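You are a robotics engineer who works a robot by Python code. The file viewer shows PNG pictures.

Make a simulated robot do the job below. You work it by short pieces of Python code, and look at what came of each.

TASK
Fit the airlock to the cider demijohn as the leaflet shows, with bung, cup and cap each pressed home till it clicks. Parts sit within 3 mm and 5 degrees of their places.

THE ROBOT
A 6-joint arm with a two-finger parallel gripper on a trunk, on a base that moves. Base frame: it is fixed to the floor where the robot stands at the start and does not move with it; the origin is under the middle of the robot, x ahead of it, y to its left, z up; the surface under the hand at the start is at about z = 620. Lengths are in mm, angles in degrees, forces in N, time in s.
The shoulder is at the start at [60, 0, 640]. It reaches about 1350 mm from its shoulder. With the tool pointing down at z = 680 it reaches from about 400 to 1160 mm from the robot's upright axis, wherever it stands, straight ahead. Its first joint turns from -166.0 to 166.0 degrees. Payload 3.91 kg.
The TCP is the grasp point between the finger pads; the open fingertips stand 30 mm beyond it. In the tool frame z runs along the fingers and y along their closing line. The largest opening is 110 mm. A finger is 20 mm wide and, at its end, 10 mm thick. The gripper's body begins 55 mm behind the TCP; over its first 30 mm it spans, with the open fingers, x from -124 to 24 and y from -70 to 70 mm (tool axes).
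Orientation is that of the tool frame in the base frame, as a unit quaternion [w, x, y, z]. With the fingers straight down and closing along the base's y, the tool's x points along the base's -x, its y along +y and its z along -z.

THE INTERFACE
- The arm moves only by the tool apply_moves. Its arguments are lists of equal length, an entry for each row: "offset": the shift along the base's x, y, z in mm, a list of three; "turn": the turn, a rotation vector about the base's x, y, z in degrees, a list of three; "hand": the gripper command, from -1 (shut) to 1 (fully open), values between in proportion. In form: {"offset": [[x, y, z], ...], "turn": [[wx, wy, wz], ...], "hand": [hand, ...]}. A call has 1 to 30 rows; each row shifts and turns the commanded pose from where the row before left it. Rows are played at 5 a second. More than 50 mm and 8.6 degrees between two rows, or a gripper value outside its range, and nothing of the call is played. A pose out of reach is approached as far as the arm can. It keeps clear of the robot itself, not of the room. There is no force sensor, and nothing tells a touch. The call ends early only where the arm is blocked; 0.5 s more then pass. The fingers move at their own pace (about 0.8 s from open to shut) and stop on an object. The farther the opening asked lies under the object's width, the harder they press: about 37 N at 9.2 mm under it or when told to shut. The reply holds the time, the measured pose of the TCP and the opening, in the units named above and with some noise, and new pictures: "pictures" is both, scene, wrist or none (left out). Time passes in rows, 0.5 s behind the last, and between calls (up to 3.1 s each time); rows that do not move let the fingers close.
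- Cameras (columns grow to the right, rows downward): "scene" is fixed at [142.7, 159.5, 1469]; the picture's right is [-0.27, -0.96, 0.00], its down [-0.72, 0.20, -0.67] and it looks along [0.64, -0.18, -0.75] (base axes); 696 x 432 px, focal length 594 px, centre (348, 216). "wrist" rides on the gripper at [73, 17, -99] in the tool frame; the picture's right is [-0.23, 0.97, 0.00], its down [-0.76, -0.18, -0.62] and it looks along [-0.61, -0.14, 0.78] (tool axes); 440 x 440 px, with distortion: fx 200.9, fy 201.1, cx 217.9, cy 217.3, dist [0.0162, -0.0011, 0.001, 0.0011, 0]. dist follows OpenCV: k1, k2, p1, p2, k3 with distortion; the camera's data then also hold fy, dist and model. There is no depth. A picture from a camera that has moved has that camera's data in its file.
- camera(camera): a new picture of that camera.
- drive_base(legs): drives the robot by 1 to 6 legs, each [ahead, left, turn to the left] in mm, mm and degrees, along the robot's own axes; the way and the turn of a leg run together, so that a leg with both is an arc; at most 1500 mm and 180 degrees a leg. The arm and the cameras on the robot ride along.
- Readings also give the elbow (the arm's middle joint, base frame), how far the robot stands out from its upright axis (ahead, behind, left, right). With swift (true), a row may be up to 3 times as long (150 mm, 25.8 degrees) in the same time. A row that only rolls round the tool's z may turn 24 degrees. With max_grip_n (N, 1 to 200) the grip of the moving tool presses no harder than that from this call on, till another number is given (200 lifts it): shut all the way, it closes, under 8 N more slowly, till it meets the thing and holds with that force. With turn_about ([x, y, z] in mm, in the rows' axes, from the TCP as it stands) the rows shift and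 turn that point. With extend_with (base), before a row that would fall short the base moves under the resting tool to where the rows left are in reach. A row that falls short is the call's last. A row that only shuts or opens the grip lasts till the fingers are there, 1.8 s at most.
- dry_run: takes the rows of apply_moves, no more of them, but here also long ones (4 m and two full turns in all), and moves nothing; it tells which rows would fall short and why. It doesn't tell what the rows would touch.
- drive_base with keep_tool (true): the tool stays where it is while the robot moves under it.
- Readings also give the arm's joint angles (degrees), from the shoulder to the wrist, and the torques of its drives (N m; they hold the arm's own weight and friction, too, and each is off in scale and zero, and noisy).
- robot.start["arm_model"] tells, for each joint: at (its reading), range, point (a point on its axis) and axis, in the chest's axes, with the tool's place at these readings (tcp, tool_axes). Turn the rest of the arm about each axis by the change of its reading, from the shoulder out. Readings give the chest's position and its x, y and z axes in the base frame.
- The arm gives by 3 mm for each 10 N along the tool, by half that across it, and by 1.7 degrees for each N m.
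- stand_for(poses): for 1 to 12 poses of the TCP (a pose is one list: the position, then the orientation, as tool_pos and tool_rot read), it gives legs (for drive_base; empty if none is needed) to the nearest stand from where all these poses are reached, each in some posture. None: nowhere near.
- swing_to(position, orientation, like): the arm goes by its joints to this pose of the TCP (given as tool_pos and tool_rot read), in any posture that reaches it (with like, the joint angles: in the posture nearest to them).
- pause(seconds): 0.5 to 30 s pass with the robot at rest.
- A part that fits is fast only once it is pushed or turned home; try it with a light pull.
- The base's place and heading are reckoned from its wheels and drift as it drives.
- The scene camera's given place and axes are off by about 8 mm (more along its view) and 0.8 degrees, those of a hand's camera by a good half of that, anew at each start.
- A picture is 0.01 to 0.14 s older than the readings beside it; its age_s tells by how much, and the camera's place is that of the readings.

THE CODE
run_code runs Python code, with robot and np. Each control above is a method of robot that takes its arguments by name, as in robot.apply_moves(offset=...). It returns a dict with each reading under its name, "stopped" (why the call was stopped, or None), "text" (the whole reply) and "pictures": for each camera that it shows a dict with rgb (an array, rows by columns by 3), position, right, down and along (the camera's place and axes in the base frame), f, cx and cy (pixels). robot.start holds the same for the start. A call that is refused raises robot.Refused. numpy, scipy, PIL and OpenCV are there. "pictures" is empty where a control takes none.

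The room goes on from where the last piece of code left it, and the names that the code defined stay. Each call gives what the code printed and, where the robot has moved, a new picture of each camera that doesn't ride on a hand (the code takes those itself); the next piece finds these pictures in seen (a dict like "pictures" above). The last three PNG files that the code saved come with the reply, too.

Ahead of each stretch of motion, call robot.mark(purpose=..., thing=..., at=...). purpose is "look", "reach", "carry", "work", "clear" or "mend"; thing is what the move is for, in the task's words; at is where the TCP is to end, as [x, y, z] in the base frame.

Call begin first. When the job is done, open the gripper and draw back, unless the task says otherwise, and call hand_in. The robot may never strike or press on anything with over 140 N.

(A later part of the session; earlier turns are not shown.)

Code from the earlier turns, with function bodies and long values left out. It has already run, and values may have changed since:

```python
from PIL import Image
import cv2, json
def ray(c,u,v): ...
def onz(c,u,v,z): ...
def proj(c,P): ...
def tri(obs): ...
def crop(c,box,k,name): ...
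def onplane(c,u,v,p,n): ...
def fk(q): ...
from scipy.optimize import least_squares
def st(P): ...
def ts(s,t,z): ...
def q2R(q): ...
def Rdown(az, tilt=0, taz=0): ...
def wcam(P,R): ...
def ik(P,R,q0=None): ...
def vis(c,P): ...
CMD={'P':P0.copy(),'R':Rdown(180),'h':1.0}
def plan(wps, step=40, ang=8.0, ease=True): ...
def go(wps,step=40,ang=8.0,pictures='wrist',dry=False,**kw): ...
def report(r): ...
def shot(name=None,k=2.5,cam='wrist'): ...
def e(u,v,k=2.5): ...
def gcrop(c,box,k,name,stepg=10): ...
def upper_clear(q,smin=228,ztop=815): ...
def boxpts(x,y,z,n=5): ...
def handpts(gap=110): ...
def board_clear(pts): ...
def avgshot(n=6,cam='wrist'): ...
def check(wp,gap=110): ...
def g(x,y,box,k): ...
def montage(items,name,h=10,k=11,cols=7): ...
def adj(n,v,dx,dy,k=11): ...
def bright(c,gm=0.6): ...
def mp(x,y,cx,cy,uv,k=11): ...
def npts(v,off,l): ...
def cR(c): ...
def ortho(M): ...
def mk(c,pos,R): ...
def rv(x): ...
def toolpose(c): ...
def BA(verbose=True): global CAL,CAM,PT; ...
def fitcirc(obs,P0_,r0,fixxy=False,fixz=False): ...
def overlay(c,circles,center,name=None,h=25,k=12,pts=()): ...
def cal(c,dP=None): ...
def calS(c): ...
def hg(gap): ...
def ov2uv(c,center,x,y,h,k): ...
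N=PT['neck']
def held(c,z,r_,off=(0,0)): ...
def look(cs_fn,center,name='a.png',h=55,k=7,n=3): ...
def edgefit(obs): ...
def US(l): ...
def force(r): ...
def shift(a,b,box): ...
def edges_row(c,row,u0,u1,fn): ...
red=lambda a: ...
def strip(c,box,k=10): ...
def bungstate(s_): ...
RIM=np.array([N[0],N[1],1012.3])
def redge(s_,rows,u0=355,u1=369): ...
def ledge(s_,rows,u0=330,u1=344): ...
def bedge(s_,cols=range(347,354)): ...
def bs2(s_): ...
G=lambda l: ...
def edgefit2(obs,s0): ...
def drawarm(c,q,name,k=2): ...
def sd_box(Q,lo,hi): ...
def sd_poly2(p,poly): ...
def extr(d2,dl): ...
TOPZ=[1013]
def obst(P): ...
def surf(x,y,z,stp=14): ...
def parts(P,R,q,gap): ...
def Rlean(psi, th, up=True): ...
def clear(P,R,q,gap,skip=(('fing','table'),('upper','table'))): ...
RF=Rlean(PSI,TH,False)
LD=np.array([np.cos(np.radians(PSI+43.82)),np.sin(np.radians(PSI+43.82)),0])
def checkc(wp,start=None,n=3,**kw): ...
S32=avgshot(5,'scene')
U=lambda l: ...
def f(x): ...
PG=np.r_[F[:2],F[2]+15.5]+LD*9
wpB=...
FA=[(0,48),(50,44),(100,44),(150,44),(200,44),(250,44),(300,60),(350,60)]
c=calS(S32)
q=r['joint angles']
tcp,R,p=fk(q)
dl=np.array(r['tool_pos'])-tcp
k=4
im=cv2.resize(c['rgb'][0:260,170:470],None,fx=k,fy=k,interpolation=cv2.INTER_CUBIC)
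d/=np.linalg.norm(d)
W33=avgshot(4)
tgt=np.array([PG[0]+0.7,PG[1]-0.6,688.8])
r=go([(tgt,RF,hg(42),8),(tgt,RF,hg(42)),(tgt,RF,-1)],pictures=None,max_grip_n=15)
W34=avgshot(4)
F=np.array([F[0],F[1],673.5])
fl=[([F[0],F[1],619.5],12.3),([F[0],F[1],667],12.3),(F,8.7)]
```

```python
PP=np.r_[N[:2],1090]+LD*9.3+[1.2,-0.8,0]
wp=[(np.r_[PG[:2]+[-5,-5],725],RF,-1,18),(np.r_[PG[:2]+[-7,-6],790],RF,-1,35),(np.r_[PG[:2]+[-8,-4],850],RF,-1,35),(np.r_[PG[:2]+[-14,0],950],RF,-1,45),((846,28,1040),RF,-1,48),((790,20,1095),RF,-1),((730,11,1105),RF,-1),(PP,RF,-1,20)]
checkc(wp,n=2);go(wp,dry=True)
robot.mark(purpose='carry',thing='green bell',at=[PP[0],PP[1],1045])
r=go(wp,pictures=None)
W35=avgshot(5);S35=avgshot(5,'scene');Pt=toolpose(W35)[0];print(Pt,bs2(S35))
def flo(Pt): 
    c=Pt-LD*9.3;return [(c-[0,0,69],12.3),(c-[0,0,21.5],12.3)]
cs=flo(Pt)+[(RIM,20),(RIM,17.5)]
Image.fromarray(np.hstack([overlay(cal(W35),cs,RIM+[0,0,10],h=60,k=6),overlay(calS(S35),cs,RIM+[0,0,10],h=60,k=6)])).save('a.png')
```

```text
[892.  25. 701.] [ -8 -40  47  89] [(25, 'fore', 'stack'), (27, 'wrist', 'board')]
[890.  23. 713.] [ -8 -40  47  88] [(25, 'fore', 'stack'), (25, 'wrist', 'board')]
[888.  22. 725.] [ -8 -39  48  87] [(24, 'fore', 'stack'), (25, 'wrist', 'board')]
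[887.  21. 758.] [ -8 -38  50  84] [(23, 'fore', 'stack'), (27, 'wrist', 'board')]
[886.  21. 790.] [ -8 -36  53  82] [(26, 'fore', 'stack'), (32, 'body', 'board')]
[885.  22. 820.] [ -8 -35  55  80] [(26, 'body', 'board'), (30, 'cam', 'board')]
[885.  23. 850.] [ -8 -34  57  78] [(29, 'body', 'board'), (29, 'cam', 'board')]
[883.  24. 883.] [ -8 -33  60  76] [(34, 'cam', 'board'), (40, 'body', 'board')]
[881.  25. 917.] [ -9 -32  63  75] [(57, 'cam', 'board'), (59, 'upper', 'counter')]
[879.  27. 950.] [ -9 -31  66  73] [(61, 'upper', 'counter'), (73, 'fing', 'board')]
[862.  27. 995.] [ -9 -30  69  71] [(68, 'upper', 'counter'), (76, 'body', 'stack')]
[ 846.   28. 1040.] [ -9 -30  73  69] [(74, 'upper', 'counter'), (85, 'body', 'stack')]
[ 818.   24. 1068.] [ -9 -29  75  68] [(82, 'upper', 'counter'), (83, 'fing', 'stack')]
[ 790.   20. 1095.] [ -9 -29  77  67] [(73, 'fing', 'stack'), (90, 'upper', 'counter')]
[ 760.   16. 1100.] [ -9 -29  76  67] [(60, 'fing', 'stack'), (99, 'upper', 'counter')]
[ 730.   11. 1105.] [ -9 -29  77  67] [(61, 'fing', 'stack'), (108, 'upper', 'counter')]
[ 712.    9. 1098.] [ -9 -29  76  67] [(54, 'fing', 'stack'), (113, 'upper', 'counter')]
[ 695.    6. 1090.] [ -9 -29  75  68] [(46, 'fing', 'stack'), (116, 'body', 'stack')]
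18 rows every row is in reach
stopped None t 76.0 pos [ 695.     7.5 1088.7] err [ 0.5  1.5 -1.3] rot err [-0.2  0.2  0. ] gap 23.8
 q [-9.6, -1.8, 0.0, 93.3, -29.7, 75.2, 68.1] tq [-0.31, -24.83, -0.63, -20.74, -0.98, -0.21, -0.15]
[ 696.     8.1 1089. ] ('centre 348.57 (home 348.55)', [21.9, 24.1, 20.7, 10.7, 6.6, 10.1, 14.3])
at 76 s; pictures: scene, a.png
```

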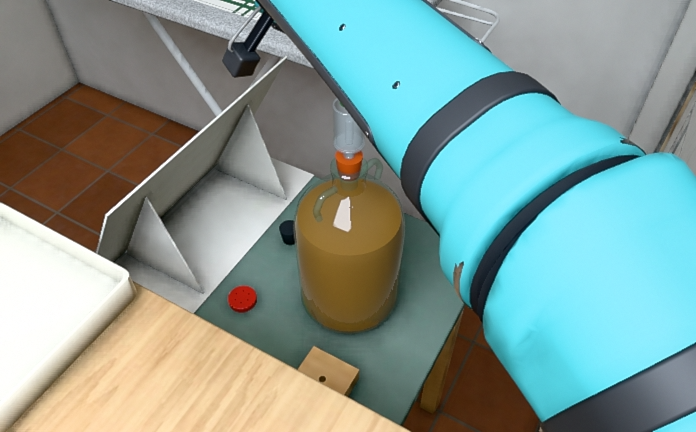

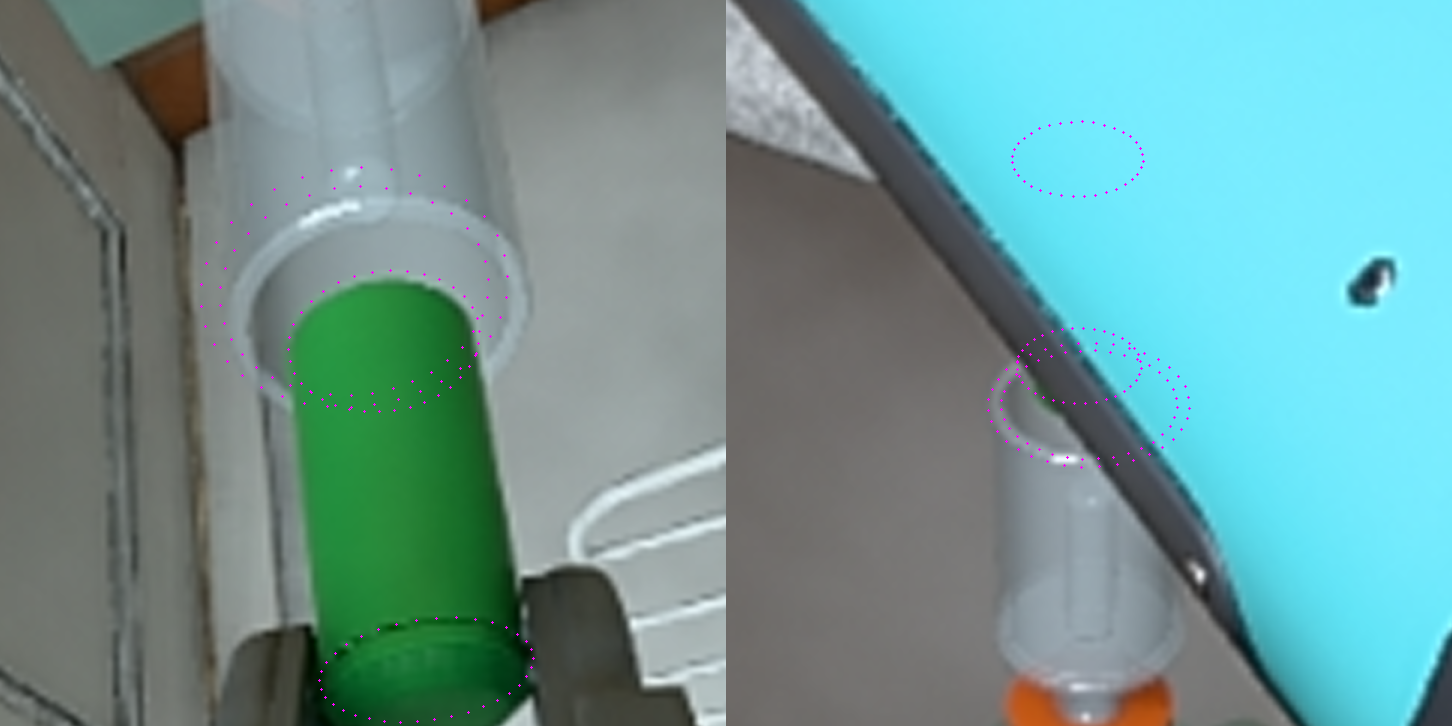

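```python
cw=cal(W35);cen=RIM+[0,0,10];U=lambda l:[ov2uv(cw,cen,x_,y_,60,6) for x_,y_ in l]
def fitknown(obs,P0_,r_,zprior=None):
    def f(x):
        o=[np.linalg.norm(onz(c,*uv,x[2])[:2]-x[:2])-r_ for c,uvs in obs for uv in uvs]
        if zprior: o.append((x[2]-zprior[0])/zprior[1]*0.3)
        return o
    s_=least_squares(f,P0_);return s_.x,round(float(np.std(s_.fun)),2)
rimw=U([(232,330),(250,270),(300,220),(350,201),(410,198),(470,213),(515,252),(528,295),(515,345),(490,375),(255,385),(285,408)])
print('rim',fitknown([(cw,rimw)],RIM,20),fitknown([(cw,rimw)],RIM,20,(1012.5,1)))
botw=U([(290,345),(305,310),(345,285),(395,278),(440,290),(468,315),(477,345)])
print('bell bottom',fitknown([(cw,botw)],RIM+[0,0,8],12.25),fitknown([(cw,botw)],RIM+[0,0,8],12.25,(1020,.7)))
gw=U([(322,672),(345,648),(390,630),(440,622),(490,628),(520,645)])
print('bell groove',fitknown([(cw,gw)],RIM+[0,0,55],12.25,(1067.5,.7)))
print(Pt-LD*9.3)
gcrop(calS(S35),(325,92,372,125),20,'a.png',5)
```

```text
rim (array([ 703.5,   -3.6, 1012. ]), 0.28) (array([ 703.5,   -3.5, 1012.1]), 0.27)
bell bottom (array([ 701.8,   -0.8, 1019.7]), 0.18) (array([ 701.7,   -0.6, 1020. ]), 0.16)
bell groove (array([ 701.7,   -0.6, 1067.4]), 0.07)
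[ 701.5    0.6 1089. ]
at 76 s; pictures: a.png
```

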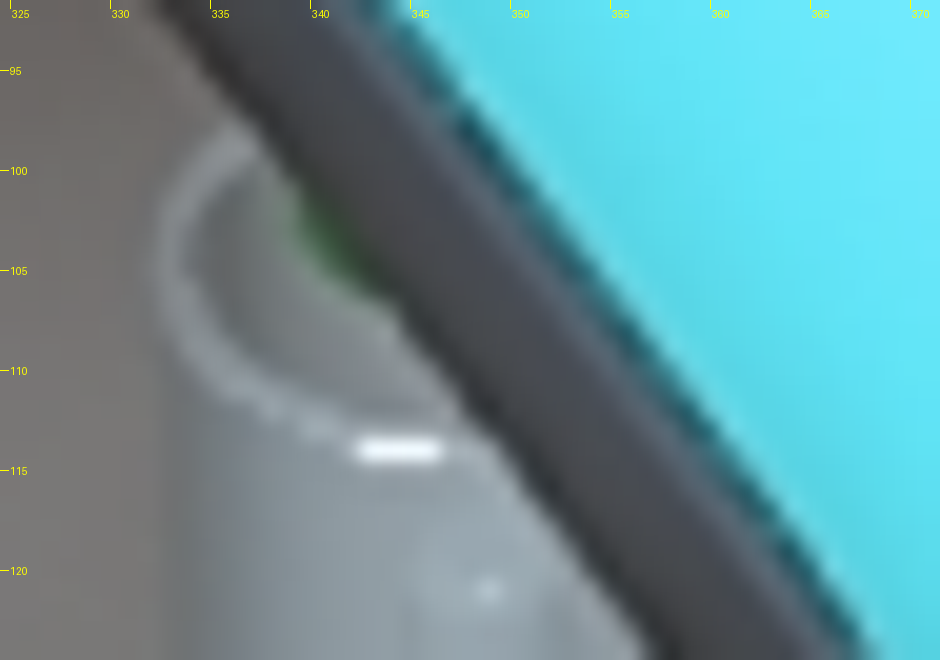

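```python
p=CMD['P']+[0.4,-0.6,-34]
r=go([(p,RF,-1,7)],pictures=None)
W36=avgshot(5);S36=avgshot(5,'scene');Pt=toolpose(W36)[0];print(Pt,bs2(S36))
cs=[(RIM,20),(RIM-[0,0,29],12.25)]
Image.fromarray(np.hstack([overlay(cal(W36),cs,RIM+[0,0,-5],h=60,k=7),overlay(calS(S36),cs,RIM+[0,0,-20],h=35,k=12)[:847,:847]])).save('a.png')
```

```text
stopped None t 77.4 pos [ 693.4    6.2 1056.6] err [-1.5  0.8  0.6] rot err [-0.2  0.2  0. ] gap 23.8
 q [-9.5, -1.9, 0.0, 96.8, -30.2, 72.3, 69.8] tq [-0.93, -25.01, -1.01, -20.57, -0.97, -0.31, -0.13]
[ 694.3    6.1 1056.9] ('centre 348.61 (home 348.55)', [25.9, 26.6, 21.4, 11.0, 6.1, 10.0, 14.4])
at 77 s; pictures: scene, a.png
```

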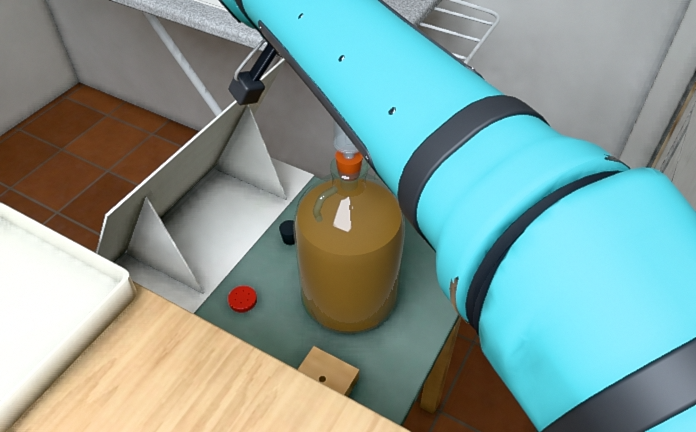

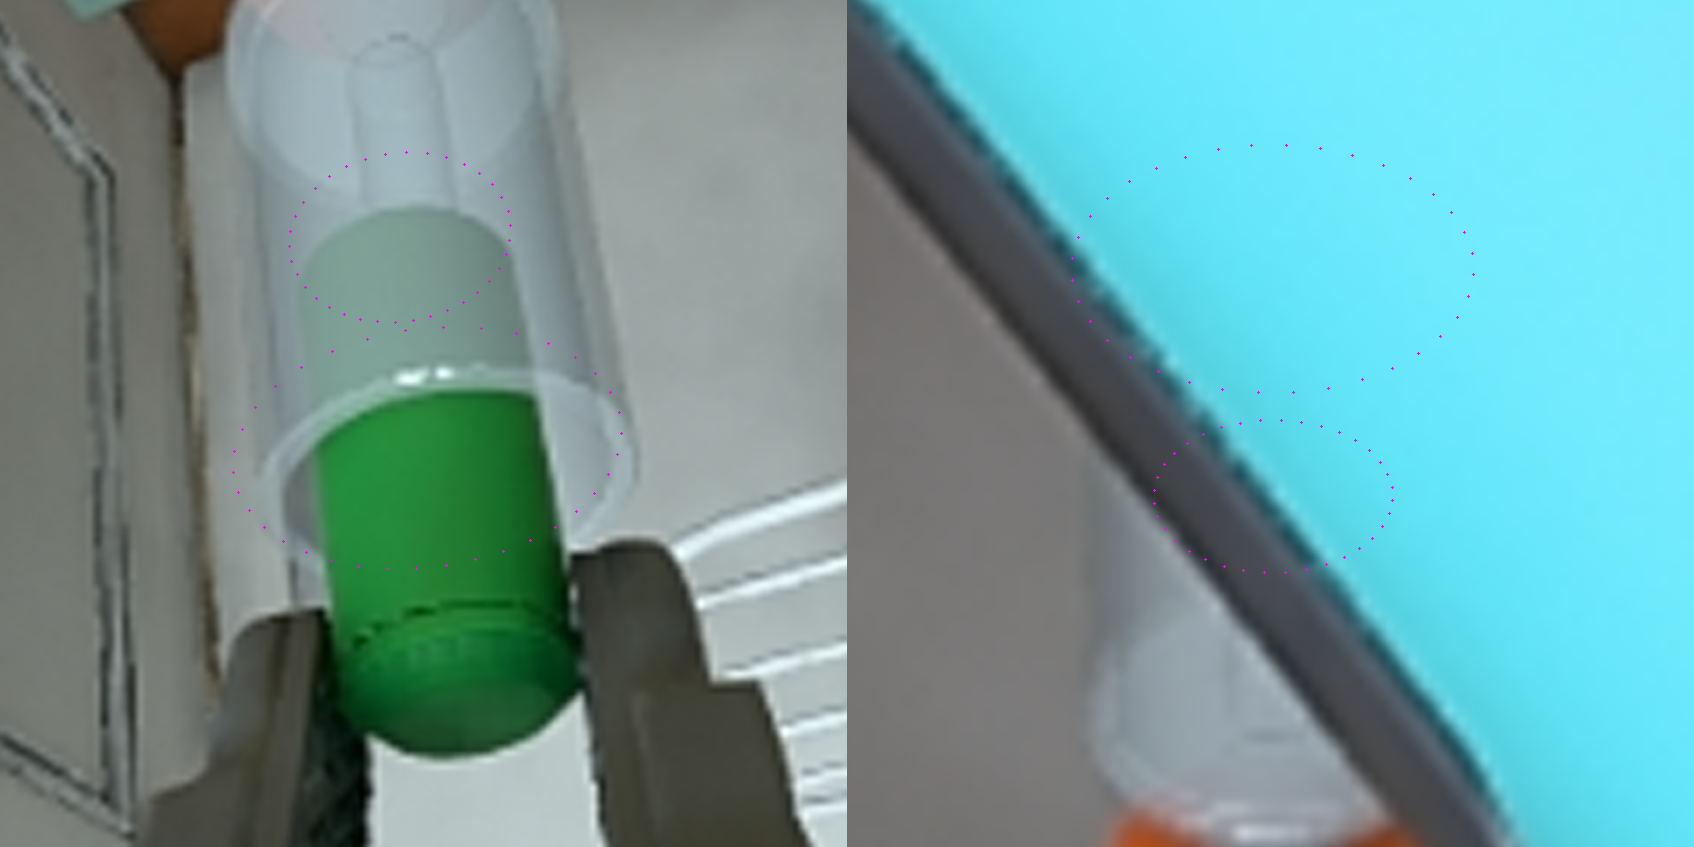

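```python
def enh(c,box,lo=None):
    d=dict(c);a=c['rgb'].astype(float);d['rgb']=np.clip((a-60)*1.7,0,255).astype(np.uint8);return d
box36=(170,55,275,205)
crop(enh(W36,None),box36,8,'a.png')
box35=(165,10,265,200)
crop(enh(W35,None),box35,7,'b.png')
```

```text
at 77 s; pictures: a.png, b.png
```

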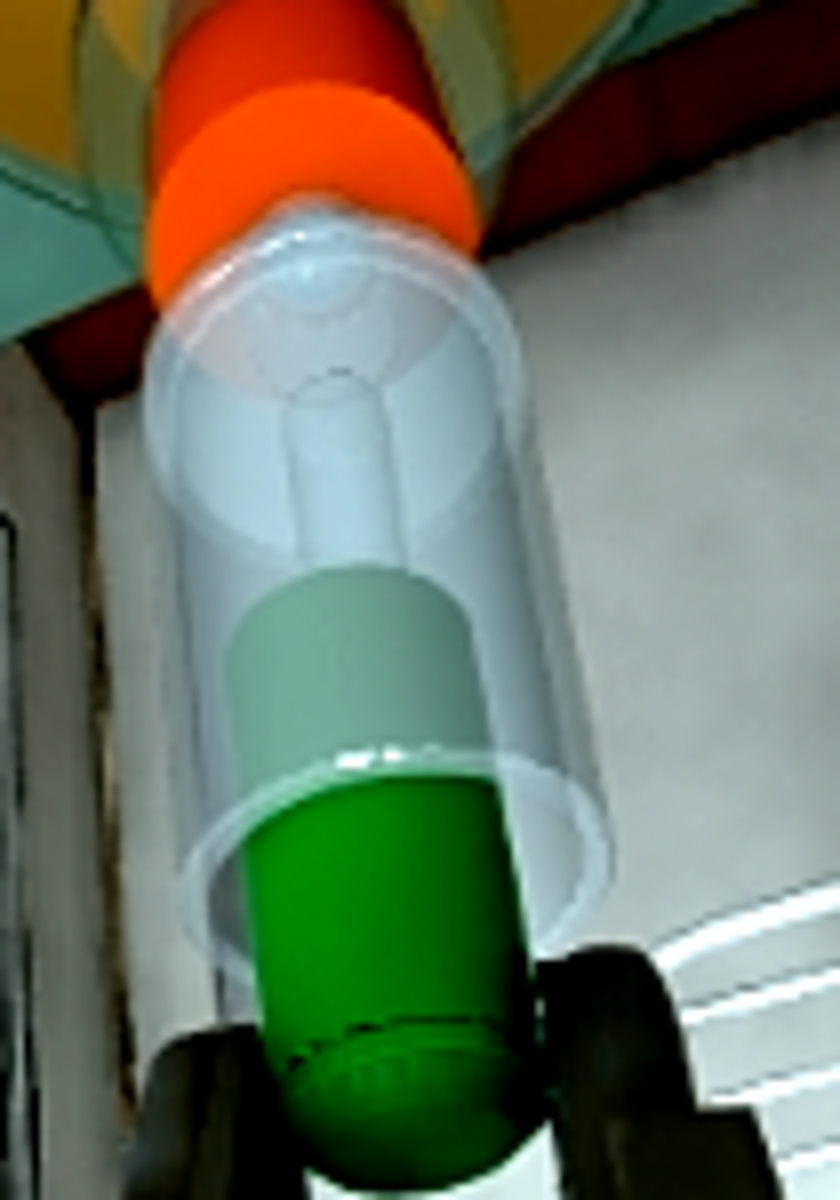

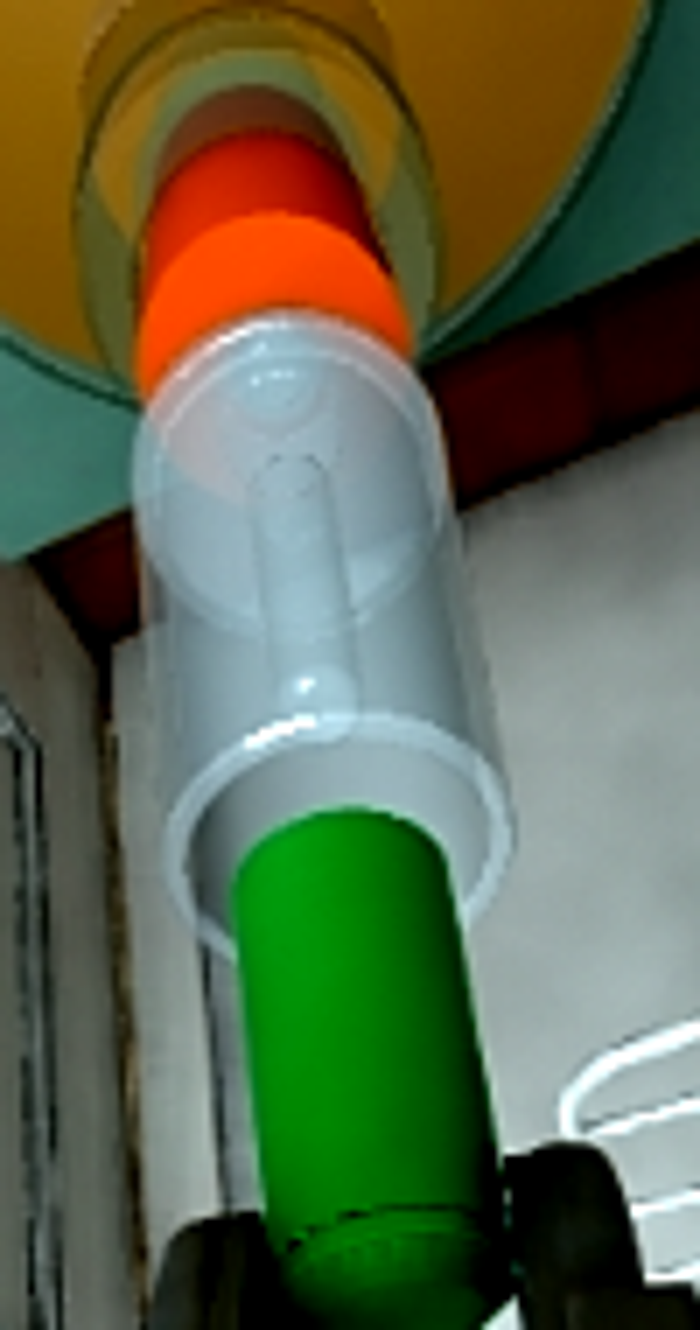

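```python
def fitstack(c,rings,P0_,dr=False):
    # rings: (dz,r,pts); pixel-weighted fit of a vertical stack's origin
    def f(x):
        o=[]
        for dz,r_,uvs in rings:
            a=np.linspace(0,2*np.pi,360);C3=x[:3]+np.stack([np.cos(a)*r_,np.sin(a)*r_,0*a+dz],1);uv=proj(c,C3);cen_=uv.mean(0)
            for p_ in uvs:
                i=np.argmin(np.linalg.norm(uv-p_,axis=1));t=uv[min(i+1,359)]-uv[max(i-1,0)];n=np.array([t[1],-t[0]])/np.linalg.norm(t);o.append((np.array(p_)-uv[i])@n)
        return o
    s_=least_squares(f,np.array(P0_,float),diff_step=1e-5);sd=np.sqrt(np.diag(np.linalg.inv(s_.jac.T@s_.jac)))*np.std(s_.fun)
    return s_.x,round(float(np.std(s_.fun)),2),sd
A=lambda l:[g(x_,y_,box36,8) for x_,y_ in l];Bq=lambda l:[g(x_,y_,box35,7) for x_,y_ in l]
c36=cal(W36);c35=cal(W35)
st36=[(0,20,A([(183,905),(200,855),(250,800),(320,762),(400,745),(480,748),(560,775),(603,820),(614,860),(597,910),(555,948),(193,950),(222,978)])),(-61,20,A([(143,400),(158,325),(205,262),(400,220),(470,262),(512,325),(526,390)])),(-80.5,18.2,A([(146,250),(165,175),(225,110),(315,82),(400,103),(462,170),(482,235)]))]
st35=[(0,20,Bq([(165,862),(185,800),(240,745),(300,717),(370,710),(440,727),(497,772),(515,830),(500,885),(470,922),(185,922),(222,955)])),(-61,20,Bq([(132,480),(150,405),(205,340),(290,310),(370,333),(425,395),(450,470)])),(-80.5,18.2,Bq([(137,360),(155,290),(205,232),(275,211),(345,232),(395,290),(411,345)]))]
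be36=[(0,12.25,A([(227,660),(245,615),(295,577),(360,564),(420,575),(460,605),(474,640)])),(47.5,12.25,A([(290,1062),(330,1040),(390,1024),(450,1018),(500,1024)])),(54,8.7,A([(330,1180),(390,1193),(450,1183)]))]
be35=[(0,12.25,Bq([(232,890),(248,850),(290,818),(350,805),(405,816),(440,845),(451,875)])),(47.5,12.25,Bq([(290,1248),(330,1225),(380,1212),(430,1208),(470,1213)]))]
for c_,s1,b1,z in((c35,st35,be35,1020),(c36,st36,be36,988)):
    a=fitstack(c_,s1,RIM);b=fitstack(c_,b1,[700,0,z]);print('rim',a,'bell',b,'bell-rim',b[0]-a[0])
print(LD*100)
```

```text
rim (array([ 702.5,   -1.6, 1014.2]), 0.47, array([0.2, 0.3, 0.5])) bell (array([ 701.7,   -0.4, 1020. ]), 0.17, array([0.1, 0.2, 0.2])) bell-rim [-0.8  1.2  5.8]
rim (array([ 701.5,   -2.2, 1014.7]), 0.43, array([0.2, 0.2, 0.3])) bell (array([701.2,  -4.7, 985.8]), 0.28, array([0.2, 0.3, 0.2])) bell-rim [ -0.3  -2.5 -28.9]
[-58.5  81.1   0. ]
at 77 s; pictures: none, as the robot has not moved
```

```python
p=CMD['P']+[1.2,0.1,-8.5]
robot.mark(purpose='carry',thing='green bell',at=p.tolist())
r=go([(p,RF,-1,3)],pictures=None)
W37=avgshot(4);crop(enh(W37,None),box36,8,'b.png')
print(toolpose(W37)[0])
```

```text
stopped None t 78.4 pos [ 695.3    6.2 1049.2] err [-0.8  0.7  1.7] rot err [-0.2  0.3 -0.3] gap 23.8
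 q [-9.5, -1.9, 0.0, 97.6, -30.3, 71.4, 70.3] tq [-1.01, -24.0, -0.72, -20.3, -0.93, -0.27, -0.19]
[ 693.9    6.  1048.8]
at 78 s; pictures: scene, b.png
```

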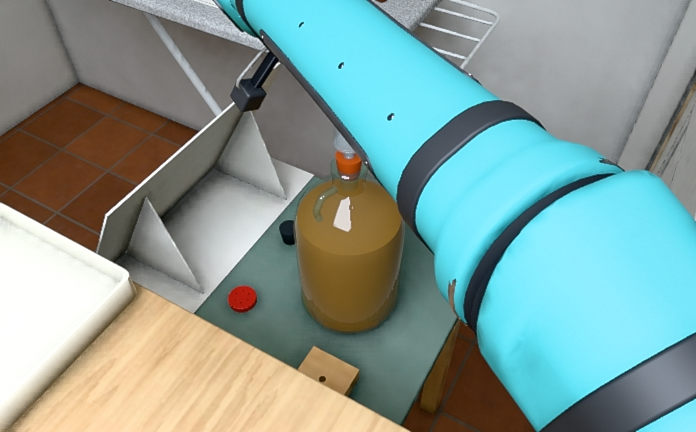

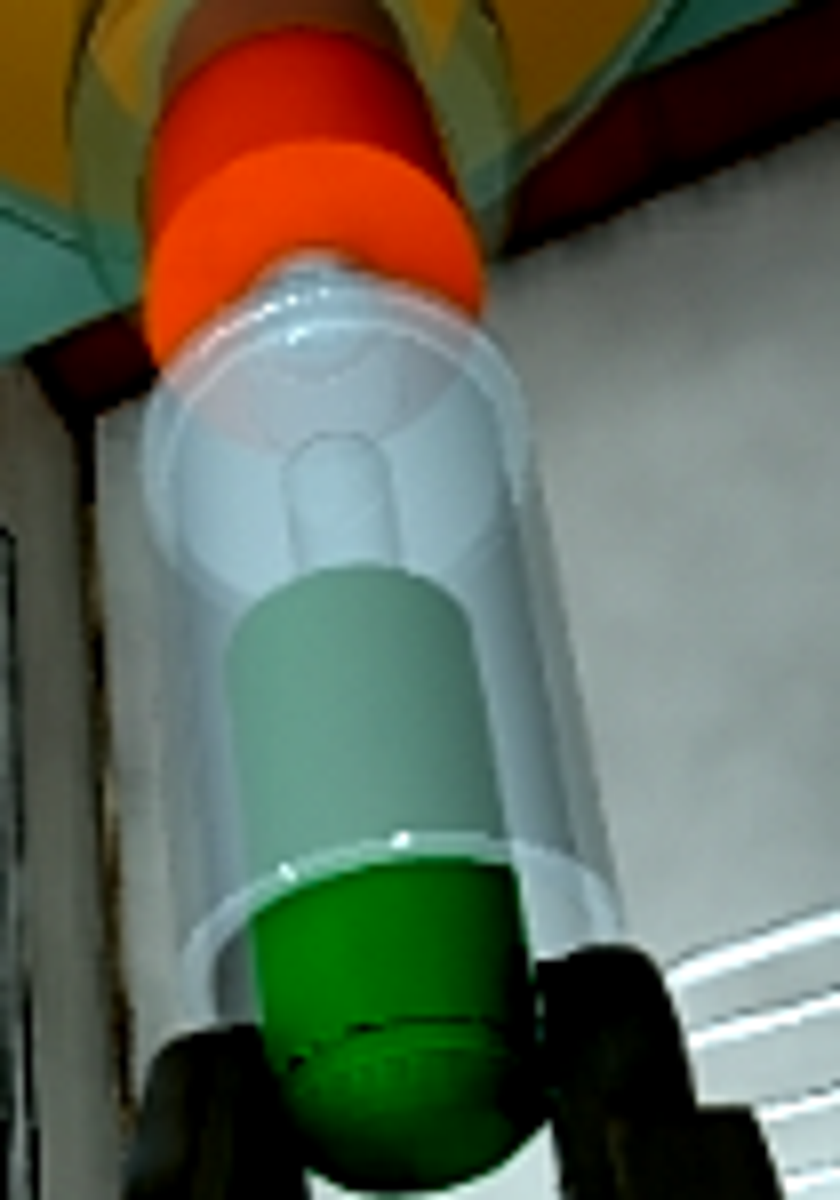

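```python
robot.mark(purpose='clear',thing='green bell',at=(CMD['P']+[0,0,30]).tolist())
r=go([(CMD['P'].copy(),RF,hg(34))],pictures=None)
W38=avgshot(4);crop(enh(W38,None),box36,8,'b.png')
K_=PT['cap'];print(K_,st(K_))
TOPZ[0]=1015
res=[]
for az in (100,110,120,130,140,150,160,170,180,190):
    R=Rdown(az);P=np.array([K_[0],K_[1],651.]);q,er=ik(P,R,[-14,25,0,105,0,50,194-az])
    cl=clear(P,R,q,64);print(az,q.round().astype(int),cl[:4])
```

```text
stopped None t 79.2 pos [ 695.1    5.9 1049. ] err [-1.   0.4  1.5] rot err [-0.3  0.3 -0. ] gap 34.1
 q [-9.4, -1.9, 0.0, 97.7, -30.3, 71.5, 70.2] tq [-1.3, -23.73, -0.76, -21.02, -1.08, -0.17, -0.12]
[736.4 174.3 628.8] [ 651.9 -384.1  628.8]
100 [-14  21   0 110   0  49  94] [(-34, 'box', 'jar'), (27, 'cam', 'gus'), (40, 'wrist', 'board'), (42, 'body', 'gus')]
110 [-14  21   0 110   0  49  84] [(-26, 'box', 'jar'), (35, 'body', 'gus'), (36, 'fing', 'gus'), (38, 'cam', 'gus')]
120 [-14  21   0 110   0  49  74] [(-8, 'box', 'jar'), (29, 'fing', 'gus'), (32, 'body', 'gus'), (38, 'cam', 'counter')]
130 [-14  21   0 110   0  49  64] [(12, 'box', 'jar'), (24, 'fing', 'gus'), (33, 'body', 'gus'), (36, 'cam', 'counter')]
140 [-14  21   0 110   0  49  54] [(22, 'fing', 'gus'), (29, 'box', 'jar'), (32, 'cam', 'counter'), (36, 'body', 'gus')]
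150 [-14  21   0 110   0  49  44] [(24, 'fing', 'gus'), (29, 'cam', 'counter'), (37, 'body', 'gus'), (40, 'wrist', 'board')]
160 [-14  21   0 110   0  49  34] [(23, 'fing', 'gus'), (29, 'cam', 'counter'), (36, 'body', 'gus'), (40, 'wrist', 'board')]
170 [-14  21   0 110   0  49  24] [(23, 'fing', 'gus'), (32, 'body', 'gus'), (32, 'box', 'board'), (32, 'cam', 'counter')]
180 [-14  21   0 110   0  49  14] [(22, 'box', 'board'), (26, 'fing', 'gus'), (33, 'body', 'gus'), (33, 'box', 'gus')]
190 [-14  21   0 110   0  49   4] [(16, 'box', 'board'), (19, 'box', 'gus'), (32, 'fing', 'gus'), (38, 'body', 'gus')]
at 79 s; pictures: scene, b.png
```

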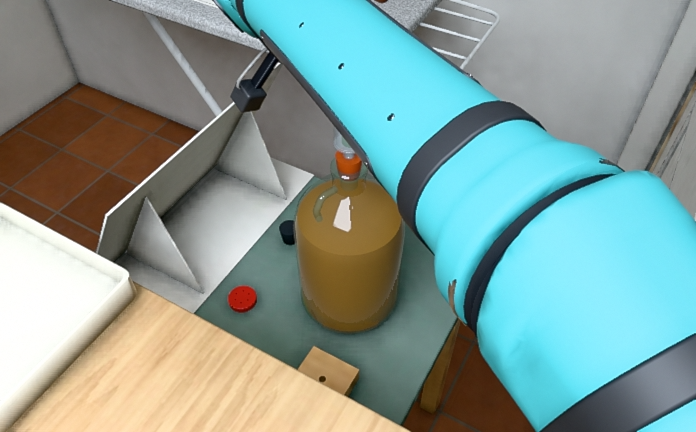

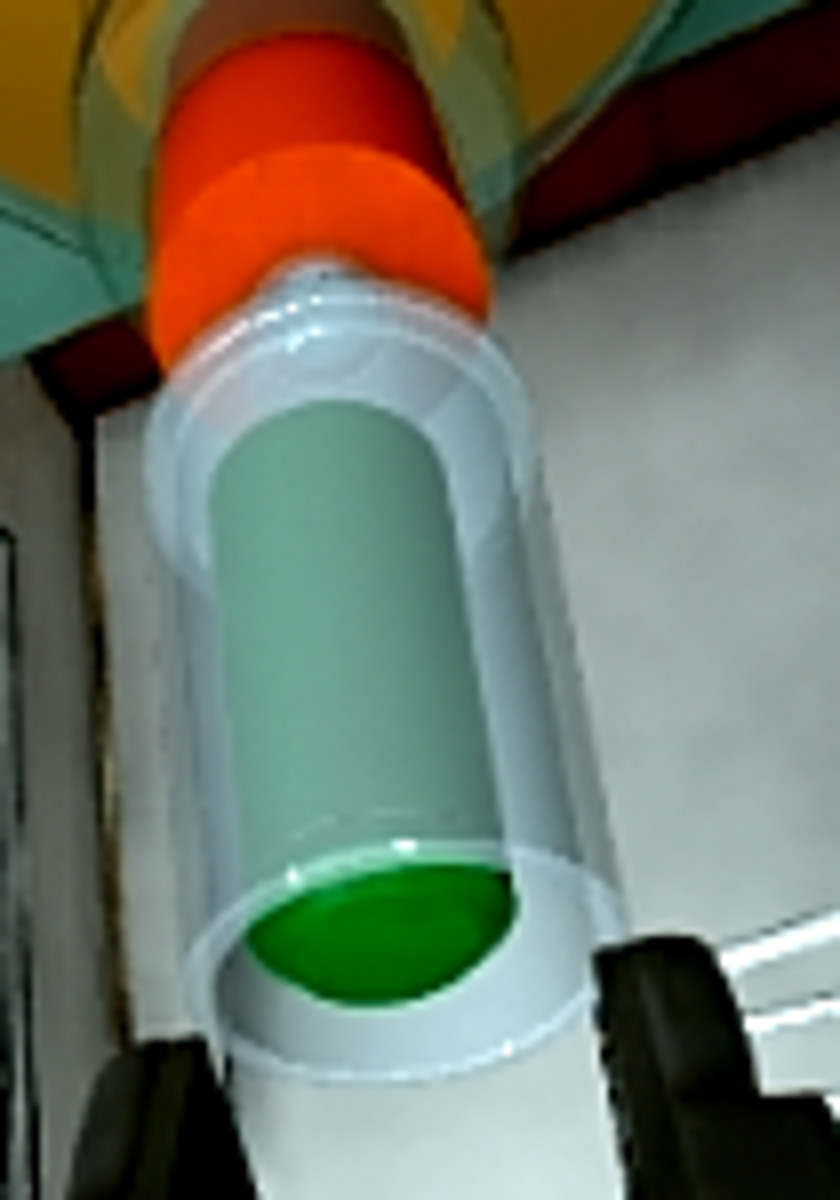

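```python
c38=cal(W38)
a=fitstack(c38,[(0,20,A([(183,995),(205,940),(260,888),(330,853),(420,838),(510,843),(590,878),(622,920),(240,1058),(330,1080),(420,1078),(510,1052),(590,1000)])),(-61,20,A([(143,465),(160,390),(210,330),(410,287),(480,325),(522,385),(537,450)])),(-80.5,18.2,A([(148,315),(168,235),(230,170),(325,143),(410,165),(470,230),(492,300)]))],RIM)
b=fitstack(c38,[(0,12.25,A([(206,500),(225,450),(275,410),(335,399),(395,412),(435,450),(450,495)])),(47.5,12.25,A([(275,845),(330,818),(400,806),(460,812)]))],[700,0,958]);print(a,b,b[0]-a[0])
RK=Rdown(145);Kx,Ky=K_[0]+1.0,K_[1]-0.8
wp1=[(CMD['P']+[-3,6,27],RF,hg(45),14)]
wp2=[((705,70,1075),Rlean(92,16,False),hg(58)),((722,150,1010),RK,hg(64)),((Kx-9,Ky-7,900),RK,hg(64)),((Kx-8,Ky-8,770),RK,hg(64)),((Kx,Ky,690),RK,hg(64),28)]
checkc(wp1+wp2,n=2)
```

```text
(array([ 700.7,   -2.6, 1014.9]), 0.47, array([0.2, 0.3, 0.3])) (array([700.3,  -5. , 956.9]), 0.27, array([0.2, 0.4, 0.4])) [ -0.5  -2.4 -58.1]
[ 695.    9. 1061.] [-10 -30  72  70] [(15, 'fing', 'stack'), (87, 'body', 'stack')]
[ 693.   12. 1074.] [-10 -30  74  69] [(29, 'fing', 'stack'), (101, 'body', 'stack')]
[ 697.   31. 1075.] [-10 -24  76  64] [(29, 'fing', 'stack'), (109, 'body', 'stack')]
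[ 701.   51. 1075.] [-10 -18  78  60] [(30, 'fing', 'stack'), (112, 'upper', 'counter')]
[ 705.   70. 1075.] [-10 -13  80  56] [(35, 'fing', 'stack'), (108, 'upper', 'counter')]
[ 711.   97. 1053.] [-11  -9  82  53] [(33, 'fing', 'stack'), (101, 'body', 'stack')]
[ 716.  123. 1032.] [-12  -4  83  50] [(58, 'fing', 'stack'), (86, 'box', 'stack')]
[ 722.  150. 1010.] [-13   0  85  48] [(81, 'box', 'stack'), (85, 'fing', 'stack')]
[724. 155. 973.] [-13   0  81  48] [(71, 'box', 'stack'), (77, 'body', 'stack')]
[726. 161. 937.] [-14   0  77  49] [(65, 'fing', 'board'), (69, 'fing', 'jar')]
[728. 166. 900.] [-14   0  74  49] [(56, 'fing', 'jar'), (57, 'fing', 'board')]
[729. 166. 868.] [-14   0  70  49] [(44, 'box', 'board'), (46, 'fing', 'jar')]
[729. 166. 835.] [-14   0  67  49] [(30, 'box', 'board'), (45, 'body', 'board')]
[729. 166. 802.] [-14   0  64  49] [(31, 'box', 'board'), (31, 'box', 'jar')]
[729. 165. 770.] [-14   0  61  49] [(25, 'box', 'jar'), (30, 'body', 'jar')]
[732. 168. 743.] [-14   0  58  49] [(28, 'box', 'jar'), (29, 'box', 'board')]
[735. 171. 717.] [-14   0  56  49] [(32, 'box', 'jar'), (32, 'cam', 'counter')]
[737. 173. 690.] [-14   0  53  49] [(32, 'cam', 'counter'), (33, 'fing', 'gus')]
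at 79 s; pictures: none, as the robot has not moved
```

```python
robot.mark(purpose='clear',thing='green bell',at=wp1[0][0].tolist())
r=go(wp1,pictures='wrist');W39=r['pictures']['wrist']
robot.mark(purpose='reach',thing='red cap',at=[Kx,Ky,651])
r=go(wp2,pictures=None)
W40=avgshot(4);S40=avgshot(5,'scene');print(toolpose(W40)[0])
overlay(cal(W40),[(K_,23),([K_[0],K_[1],619],23.5),(K_,12.5)],K_,'a.png',h=55,k=8)
```

```text
stopped None t 80.2 pos [ 693.3   10.7 1074.1] err [ 0.2 -0.8 -0.4] rot err [-0.3  0.3 -0. ] gap 45.0
 q [-10.0, -1.9, 0.0, 95.0, -30.0, 74.1, 69.2] tq [-0.93, -24.08, -0.8, -21.06, -1.09, -0.16, -0.06]
stopped None t 84.0 pos [736.6 174.1 691.2] err [-0.8  0.6  1.2] rot err [-0.2  0.1  0.2] gap 64.0
 q [-14.5, 18.1, 0.0, 108.4, -0.2, 53.3, 49.4] tq [-1.23, -41.96, -0.8, -17.36, -0.3, -0.05, -0.12]
[737.9 174.4 691. ]
at 84 s; pictures: scene, a.png
```

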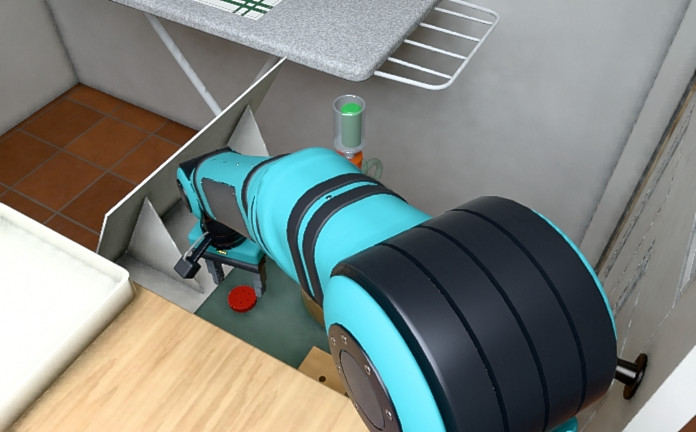

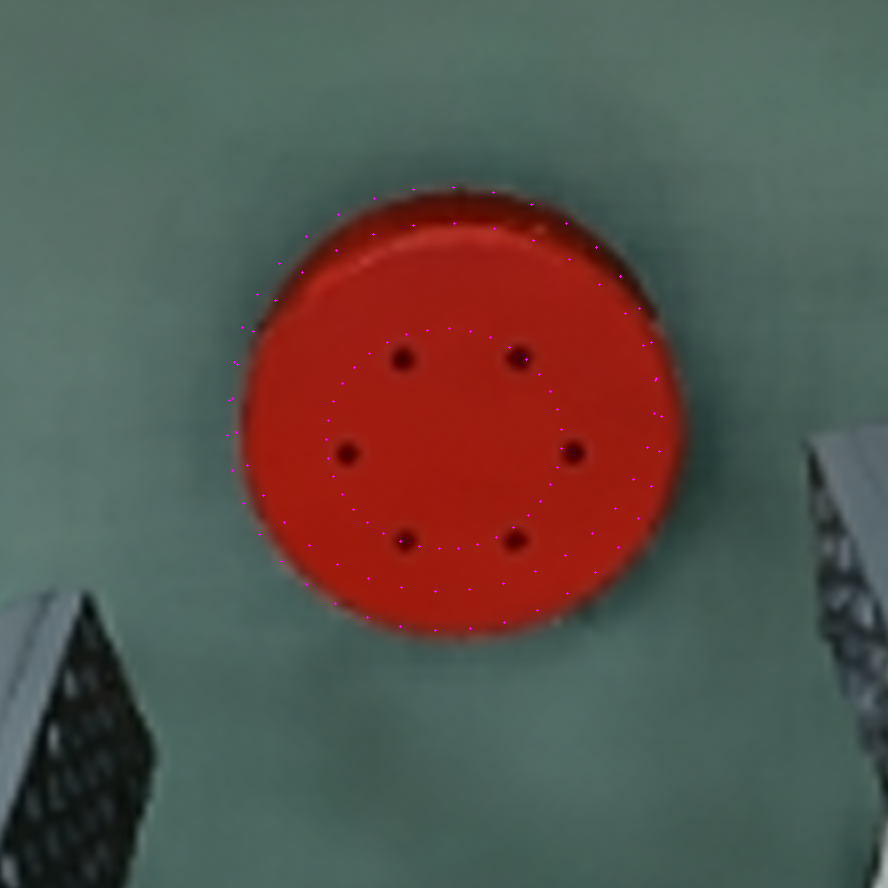

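```python
S40=avgshot(10,'scene');cs_=calS(S40)
boxS=(324,88,374,160);crop(S40,boxS,16,'a.png')
crop(enh(W39,None),(165,20,270,190),7,'b.png')
```

```text
at 84 s; pictures: a.png, b.png
```

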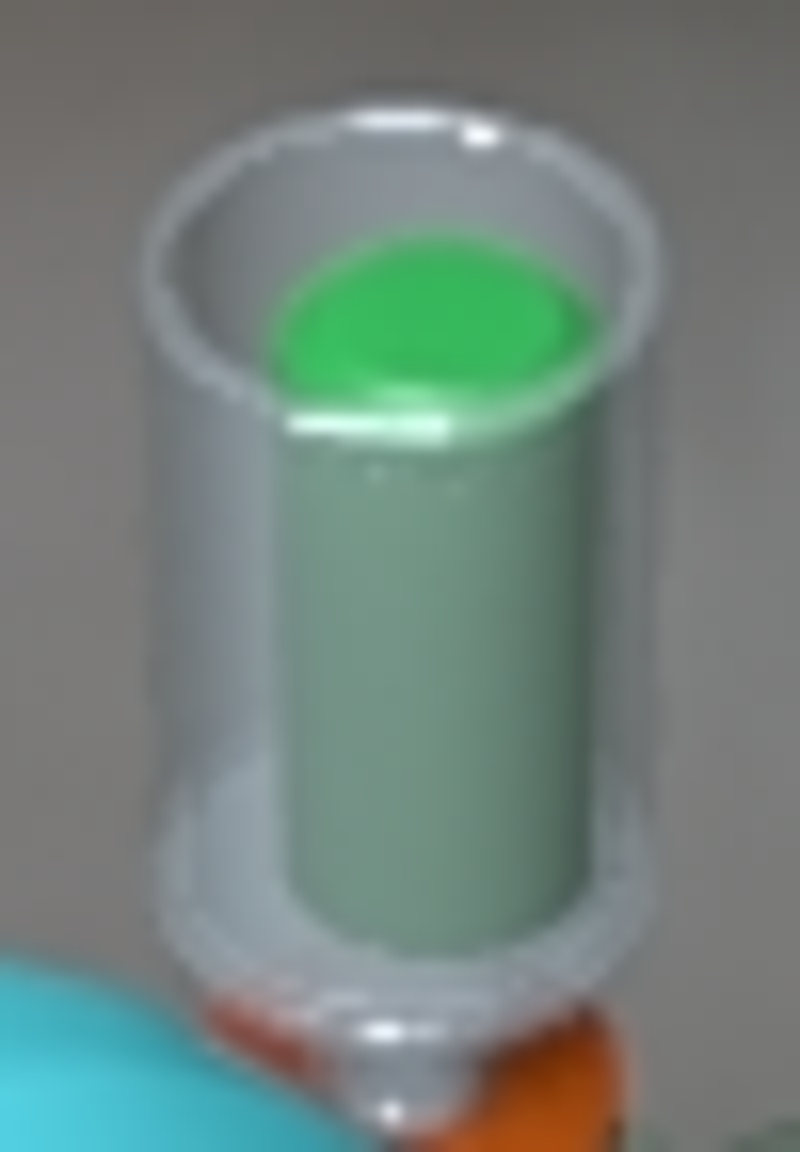

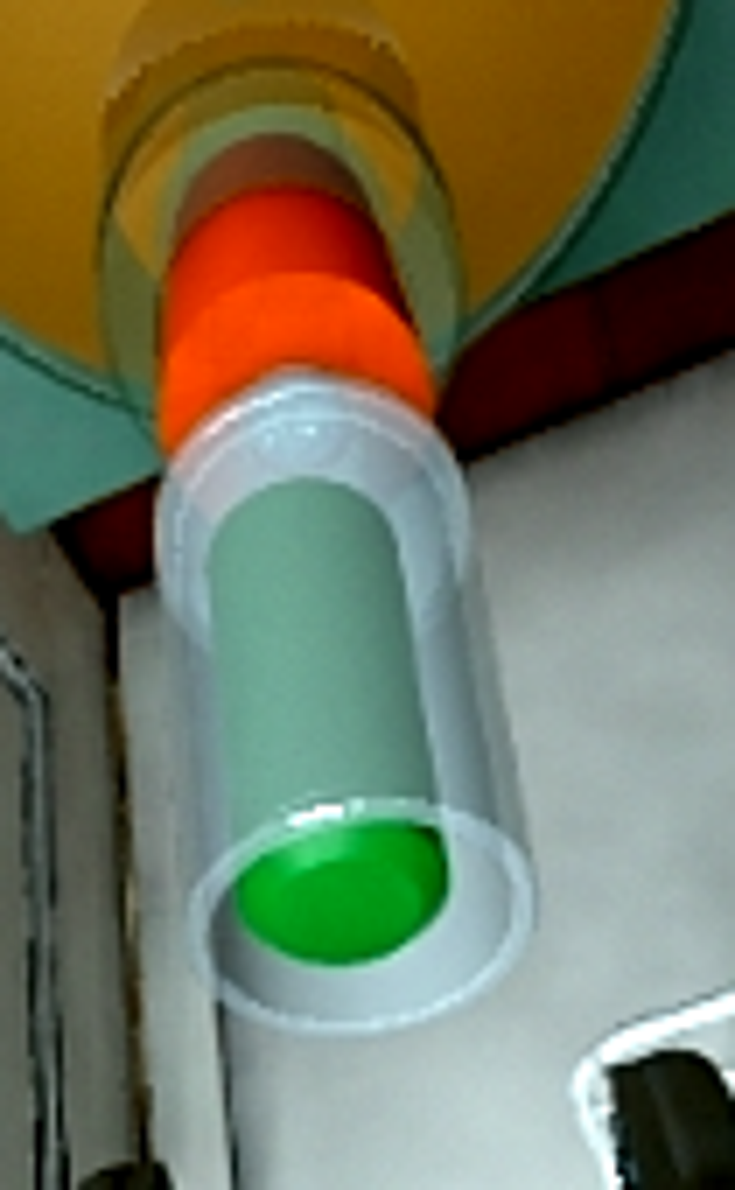

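```python
def prof(c,rows,u0,u1): return c['rgb'][rows[0]:rows[1],u0:u1].astype(float).mean(0)
pr=prof(S40,(119,134),328,370);np.set_printoptions(linewidth=200)
print('G-R',(pr[:,1]-pr[:,0]).round().astype(int));print('G',pr[:,1].round().astype(int));print('R',pr[:,0].round().astype(int))
pr2=prof(S40,(103,107),328,370);print('rim',pr2.mean(1).round().astype(int))
pr3=prof(S40,(109,111),328,370);print('top G-R',(pr3[:,1]-pr3[:,0]).round().astype(int))
print('axis u',[proj(cs_,[N[0],N[1],z])[0] for z in(925,957,985,1013)])
def cross(a,u0,lo,hi):
    th=(lo+hi)/2;o=[]
    for i in range(len(a)-1):
        if (a[i]-th)*(a[i+1]-th)<0:o.append(round(u0+i+(th-a[i])/(a[i+1]-a[i]),2))
    return o
a=pr[:,1]-pr[:,0];print(cross(a,328,np.median(a[7:11]),a[14:30].mean()))
B39=lambda l:[g(x_,y_,(165,20),7) for x_,y_ in l];c39=cal(W39)
a=fitstack(c39,[(0,20,B39([(188,930),(210,872),(270,820),(360,797),(450,805),(515,845),(538,905),(515,968),(450,1015),(350,1035),(260,1020),(205,980)])),(-61,20,B39([(154,535),(172,465),(225,402),(380,385),(445,440),(471,520)])),(-80.5,18.2,B39([(157,420),(175,350),(230,292),(305,270),(375,290),(422,345),(438,405)]))],RIM)
b=fitstack(c39,[(0,12.25,B39([(207,560),(222,520),(262,487),(310,477),(360,490),(392,522),(402,560)])),(54,8.7,B39([(290,958),(338,967),(390,953)]))],[700,0,958]);print(a,b,b[0]-a[0])
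```

```text
G-R [-1 -1 -1 -1  0  2  5  6  8  9 10 12 15 20 25 29 31 32 33 33 33 33 34 34 33 32 31 30 29 27 25 22 18 12  8  6  4  2  1  1  1  1]
G [123 123 123 123 122 117 116 120 125 132 138 144 150 144 142 145 147 149 149 149 149 148 147 145 143 140 136 131 126 119 112 103  94 102 110 116 114 124 127 126 126 125]
R [124 124 124 123 122 114 111 114 117 122 127 133 136 124 116 116 116 117 117 116 115 115 113 112 110 107 104 101  97  92  87  81  76  90 102 111 111 122 126 125 125 124]
rim [118 118 118 117 121 135 123 106 103 110 116 122 126 128 131 129 128 126 123 119 115 114 113 113 112 113 115 118 121 123 124 125 128 125 122 138 143 122 113 113 113 113]
top G-R [ -2  -2  -2   0   1   4   6   8   8   8   8  14  36  74 110 128 133 132 131 129 128 128 127 128 128 128 128 128 124 119 108  91  67  40  19  10   6   2   1   1   0   0]
axis u [array([348.7, 159. ]), array([348.6, 140.2]), array([348.6, 122.8]), array([348.5, 104.3])]
[np.float64(341.0), np.float64(359.49)]
(array([ 701.2,   -0.7, 1016. ]), 0.36, array([0.1, 0.2, 0.3])) (array([700.2,  -2.5, 959.3]), 0.2, array([0.1, 0.3, 0.3])) [ -1.   -1.8 -56.7]
at 84 s; pictures: none, as the robot has not moved
```

```python
RN=Rdown(170);PN=np.array([700.5,-3.2,1048])
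wp=[((Kx-8,Ky-8,770),RK,hg(55),40),((Kx-9,Ky-7,900),RK,hg(30),45),((722,145,1005),RK,-1),((710,85,1058),Rdown(157),-1),((702,20,1065),RN,-1),(PN,RN,-1,15)]
checkc(wp,n=2)
robot.mark(purpose='mend',thing='green bell',at=[700.5,-1.5,1039])
r=go(wp,pictures=None)
W41=avgshot(5);S41=avgshot(8,'scene');print(toolpose(W41)[0],force(r),bs2(S41))
boxW=(180,120,264,225)
Image.fromarray(np.hstack([strip(W41,boxW,9),strip(S41,(321,80,377,143),15)])).save('a.png')
```

```text
[735. 171. 717.] [-14   0  56  49] [(32, 'box', 'jar'), (32, 'cam', 'counter')]
[732. 168. 743.] [-14   0  58  49] [(28, 'box', 'jar'), (29, 'box', 'board')]
[729. 165. 770.] [-14   0  61  49] [(25, 'box', 'jar'), (30, 'body', 'jar')]
[729. 166. 813.] [-14   0  65  49] [(31, 'box', 'board'), (35, 'box', 'jar')]
[729. 166. 857.] [-14   0  69  49] [(37, 'box', 'board'), (50, 'body', 'board')]
[728. 166. 900.] [-14   0  74  49] [(70, 'fing', 'jar'), (71, 'box', 'board')]
[726. 159. 935.] [-13   0  77  48] [(74, 'box', 'stack'), (79, 'fing', 'jar')]
[724. 152. 970.] [-13   0  81  48] [(68, 'box', 'stack'), (73, 'body', 'stack')]
[ 722.  145. 1005.] [-12   0  84  47] [(75, 'box', 'stack'), (79, 'body', 'stack')]
[ 718.  125. 1023.] [-11   0  86  42] [(76, 'fing', 'stack'), (77, 'body', 'stack')]
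[ 714.  105. 1040.] [-9  0 88 36] [(56, 'fing', 'stack'), (84, 'body', 'stack')]
[ 710.   85. 1058.] [-7  0 89 30] [(38, 'fing', 'stack'), (97, 'upper', 'counter')]
[ 706.   52. 1062.] [-5  0 89 21] [(17, 'fing', 'stack'), (100, 'upper', 'counter')]
[ 702.   20. 1065.] [-2  0 90 12] [(20, 'fing', 'stack'), (103, 'upper', 'counter')]
[ 701.    8. 1056.] [-1  0 89 11] [(12, 'fing', 'stack'), (96, 'body', 'stack')]
[ 700.   -3. 1048.] [ 0  0 88 10] [(3, 'fing', 'stack'), (88, 'body', 'stack')]
stopped None t 87.6 pos [ 700.3   -3.5 1047.6] err [-0.2 -0.3 -0.4] rot err [0.  0.1 0.2] gap 0.2
 q [0.3, 4.2, 0.0, 87.8, -0.1, 88.1, 9.4] tq [-1.05, -30.51, -0.27, -19.98, -0.29, -0.05, -0.11]
[ 700.3   -2.4 1047. ] [-0.6 -0.3 -0. ] ('centre 348.56 (home 348.55)', [20.3, 23.6, 20.7, 11.4, 7.4, 10.7, 14.9])
at 88 s; pictures: scene, a.png
```

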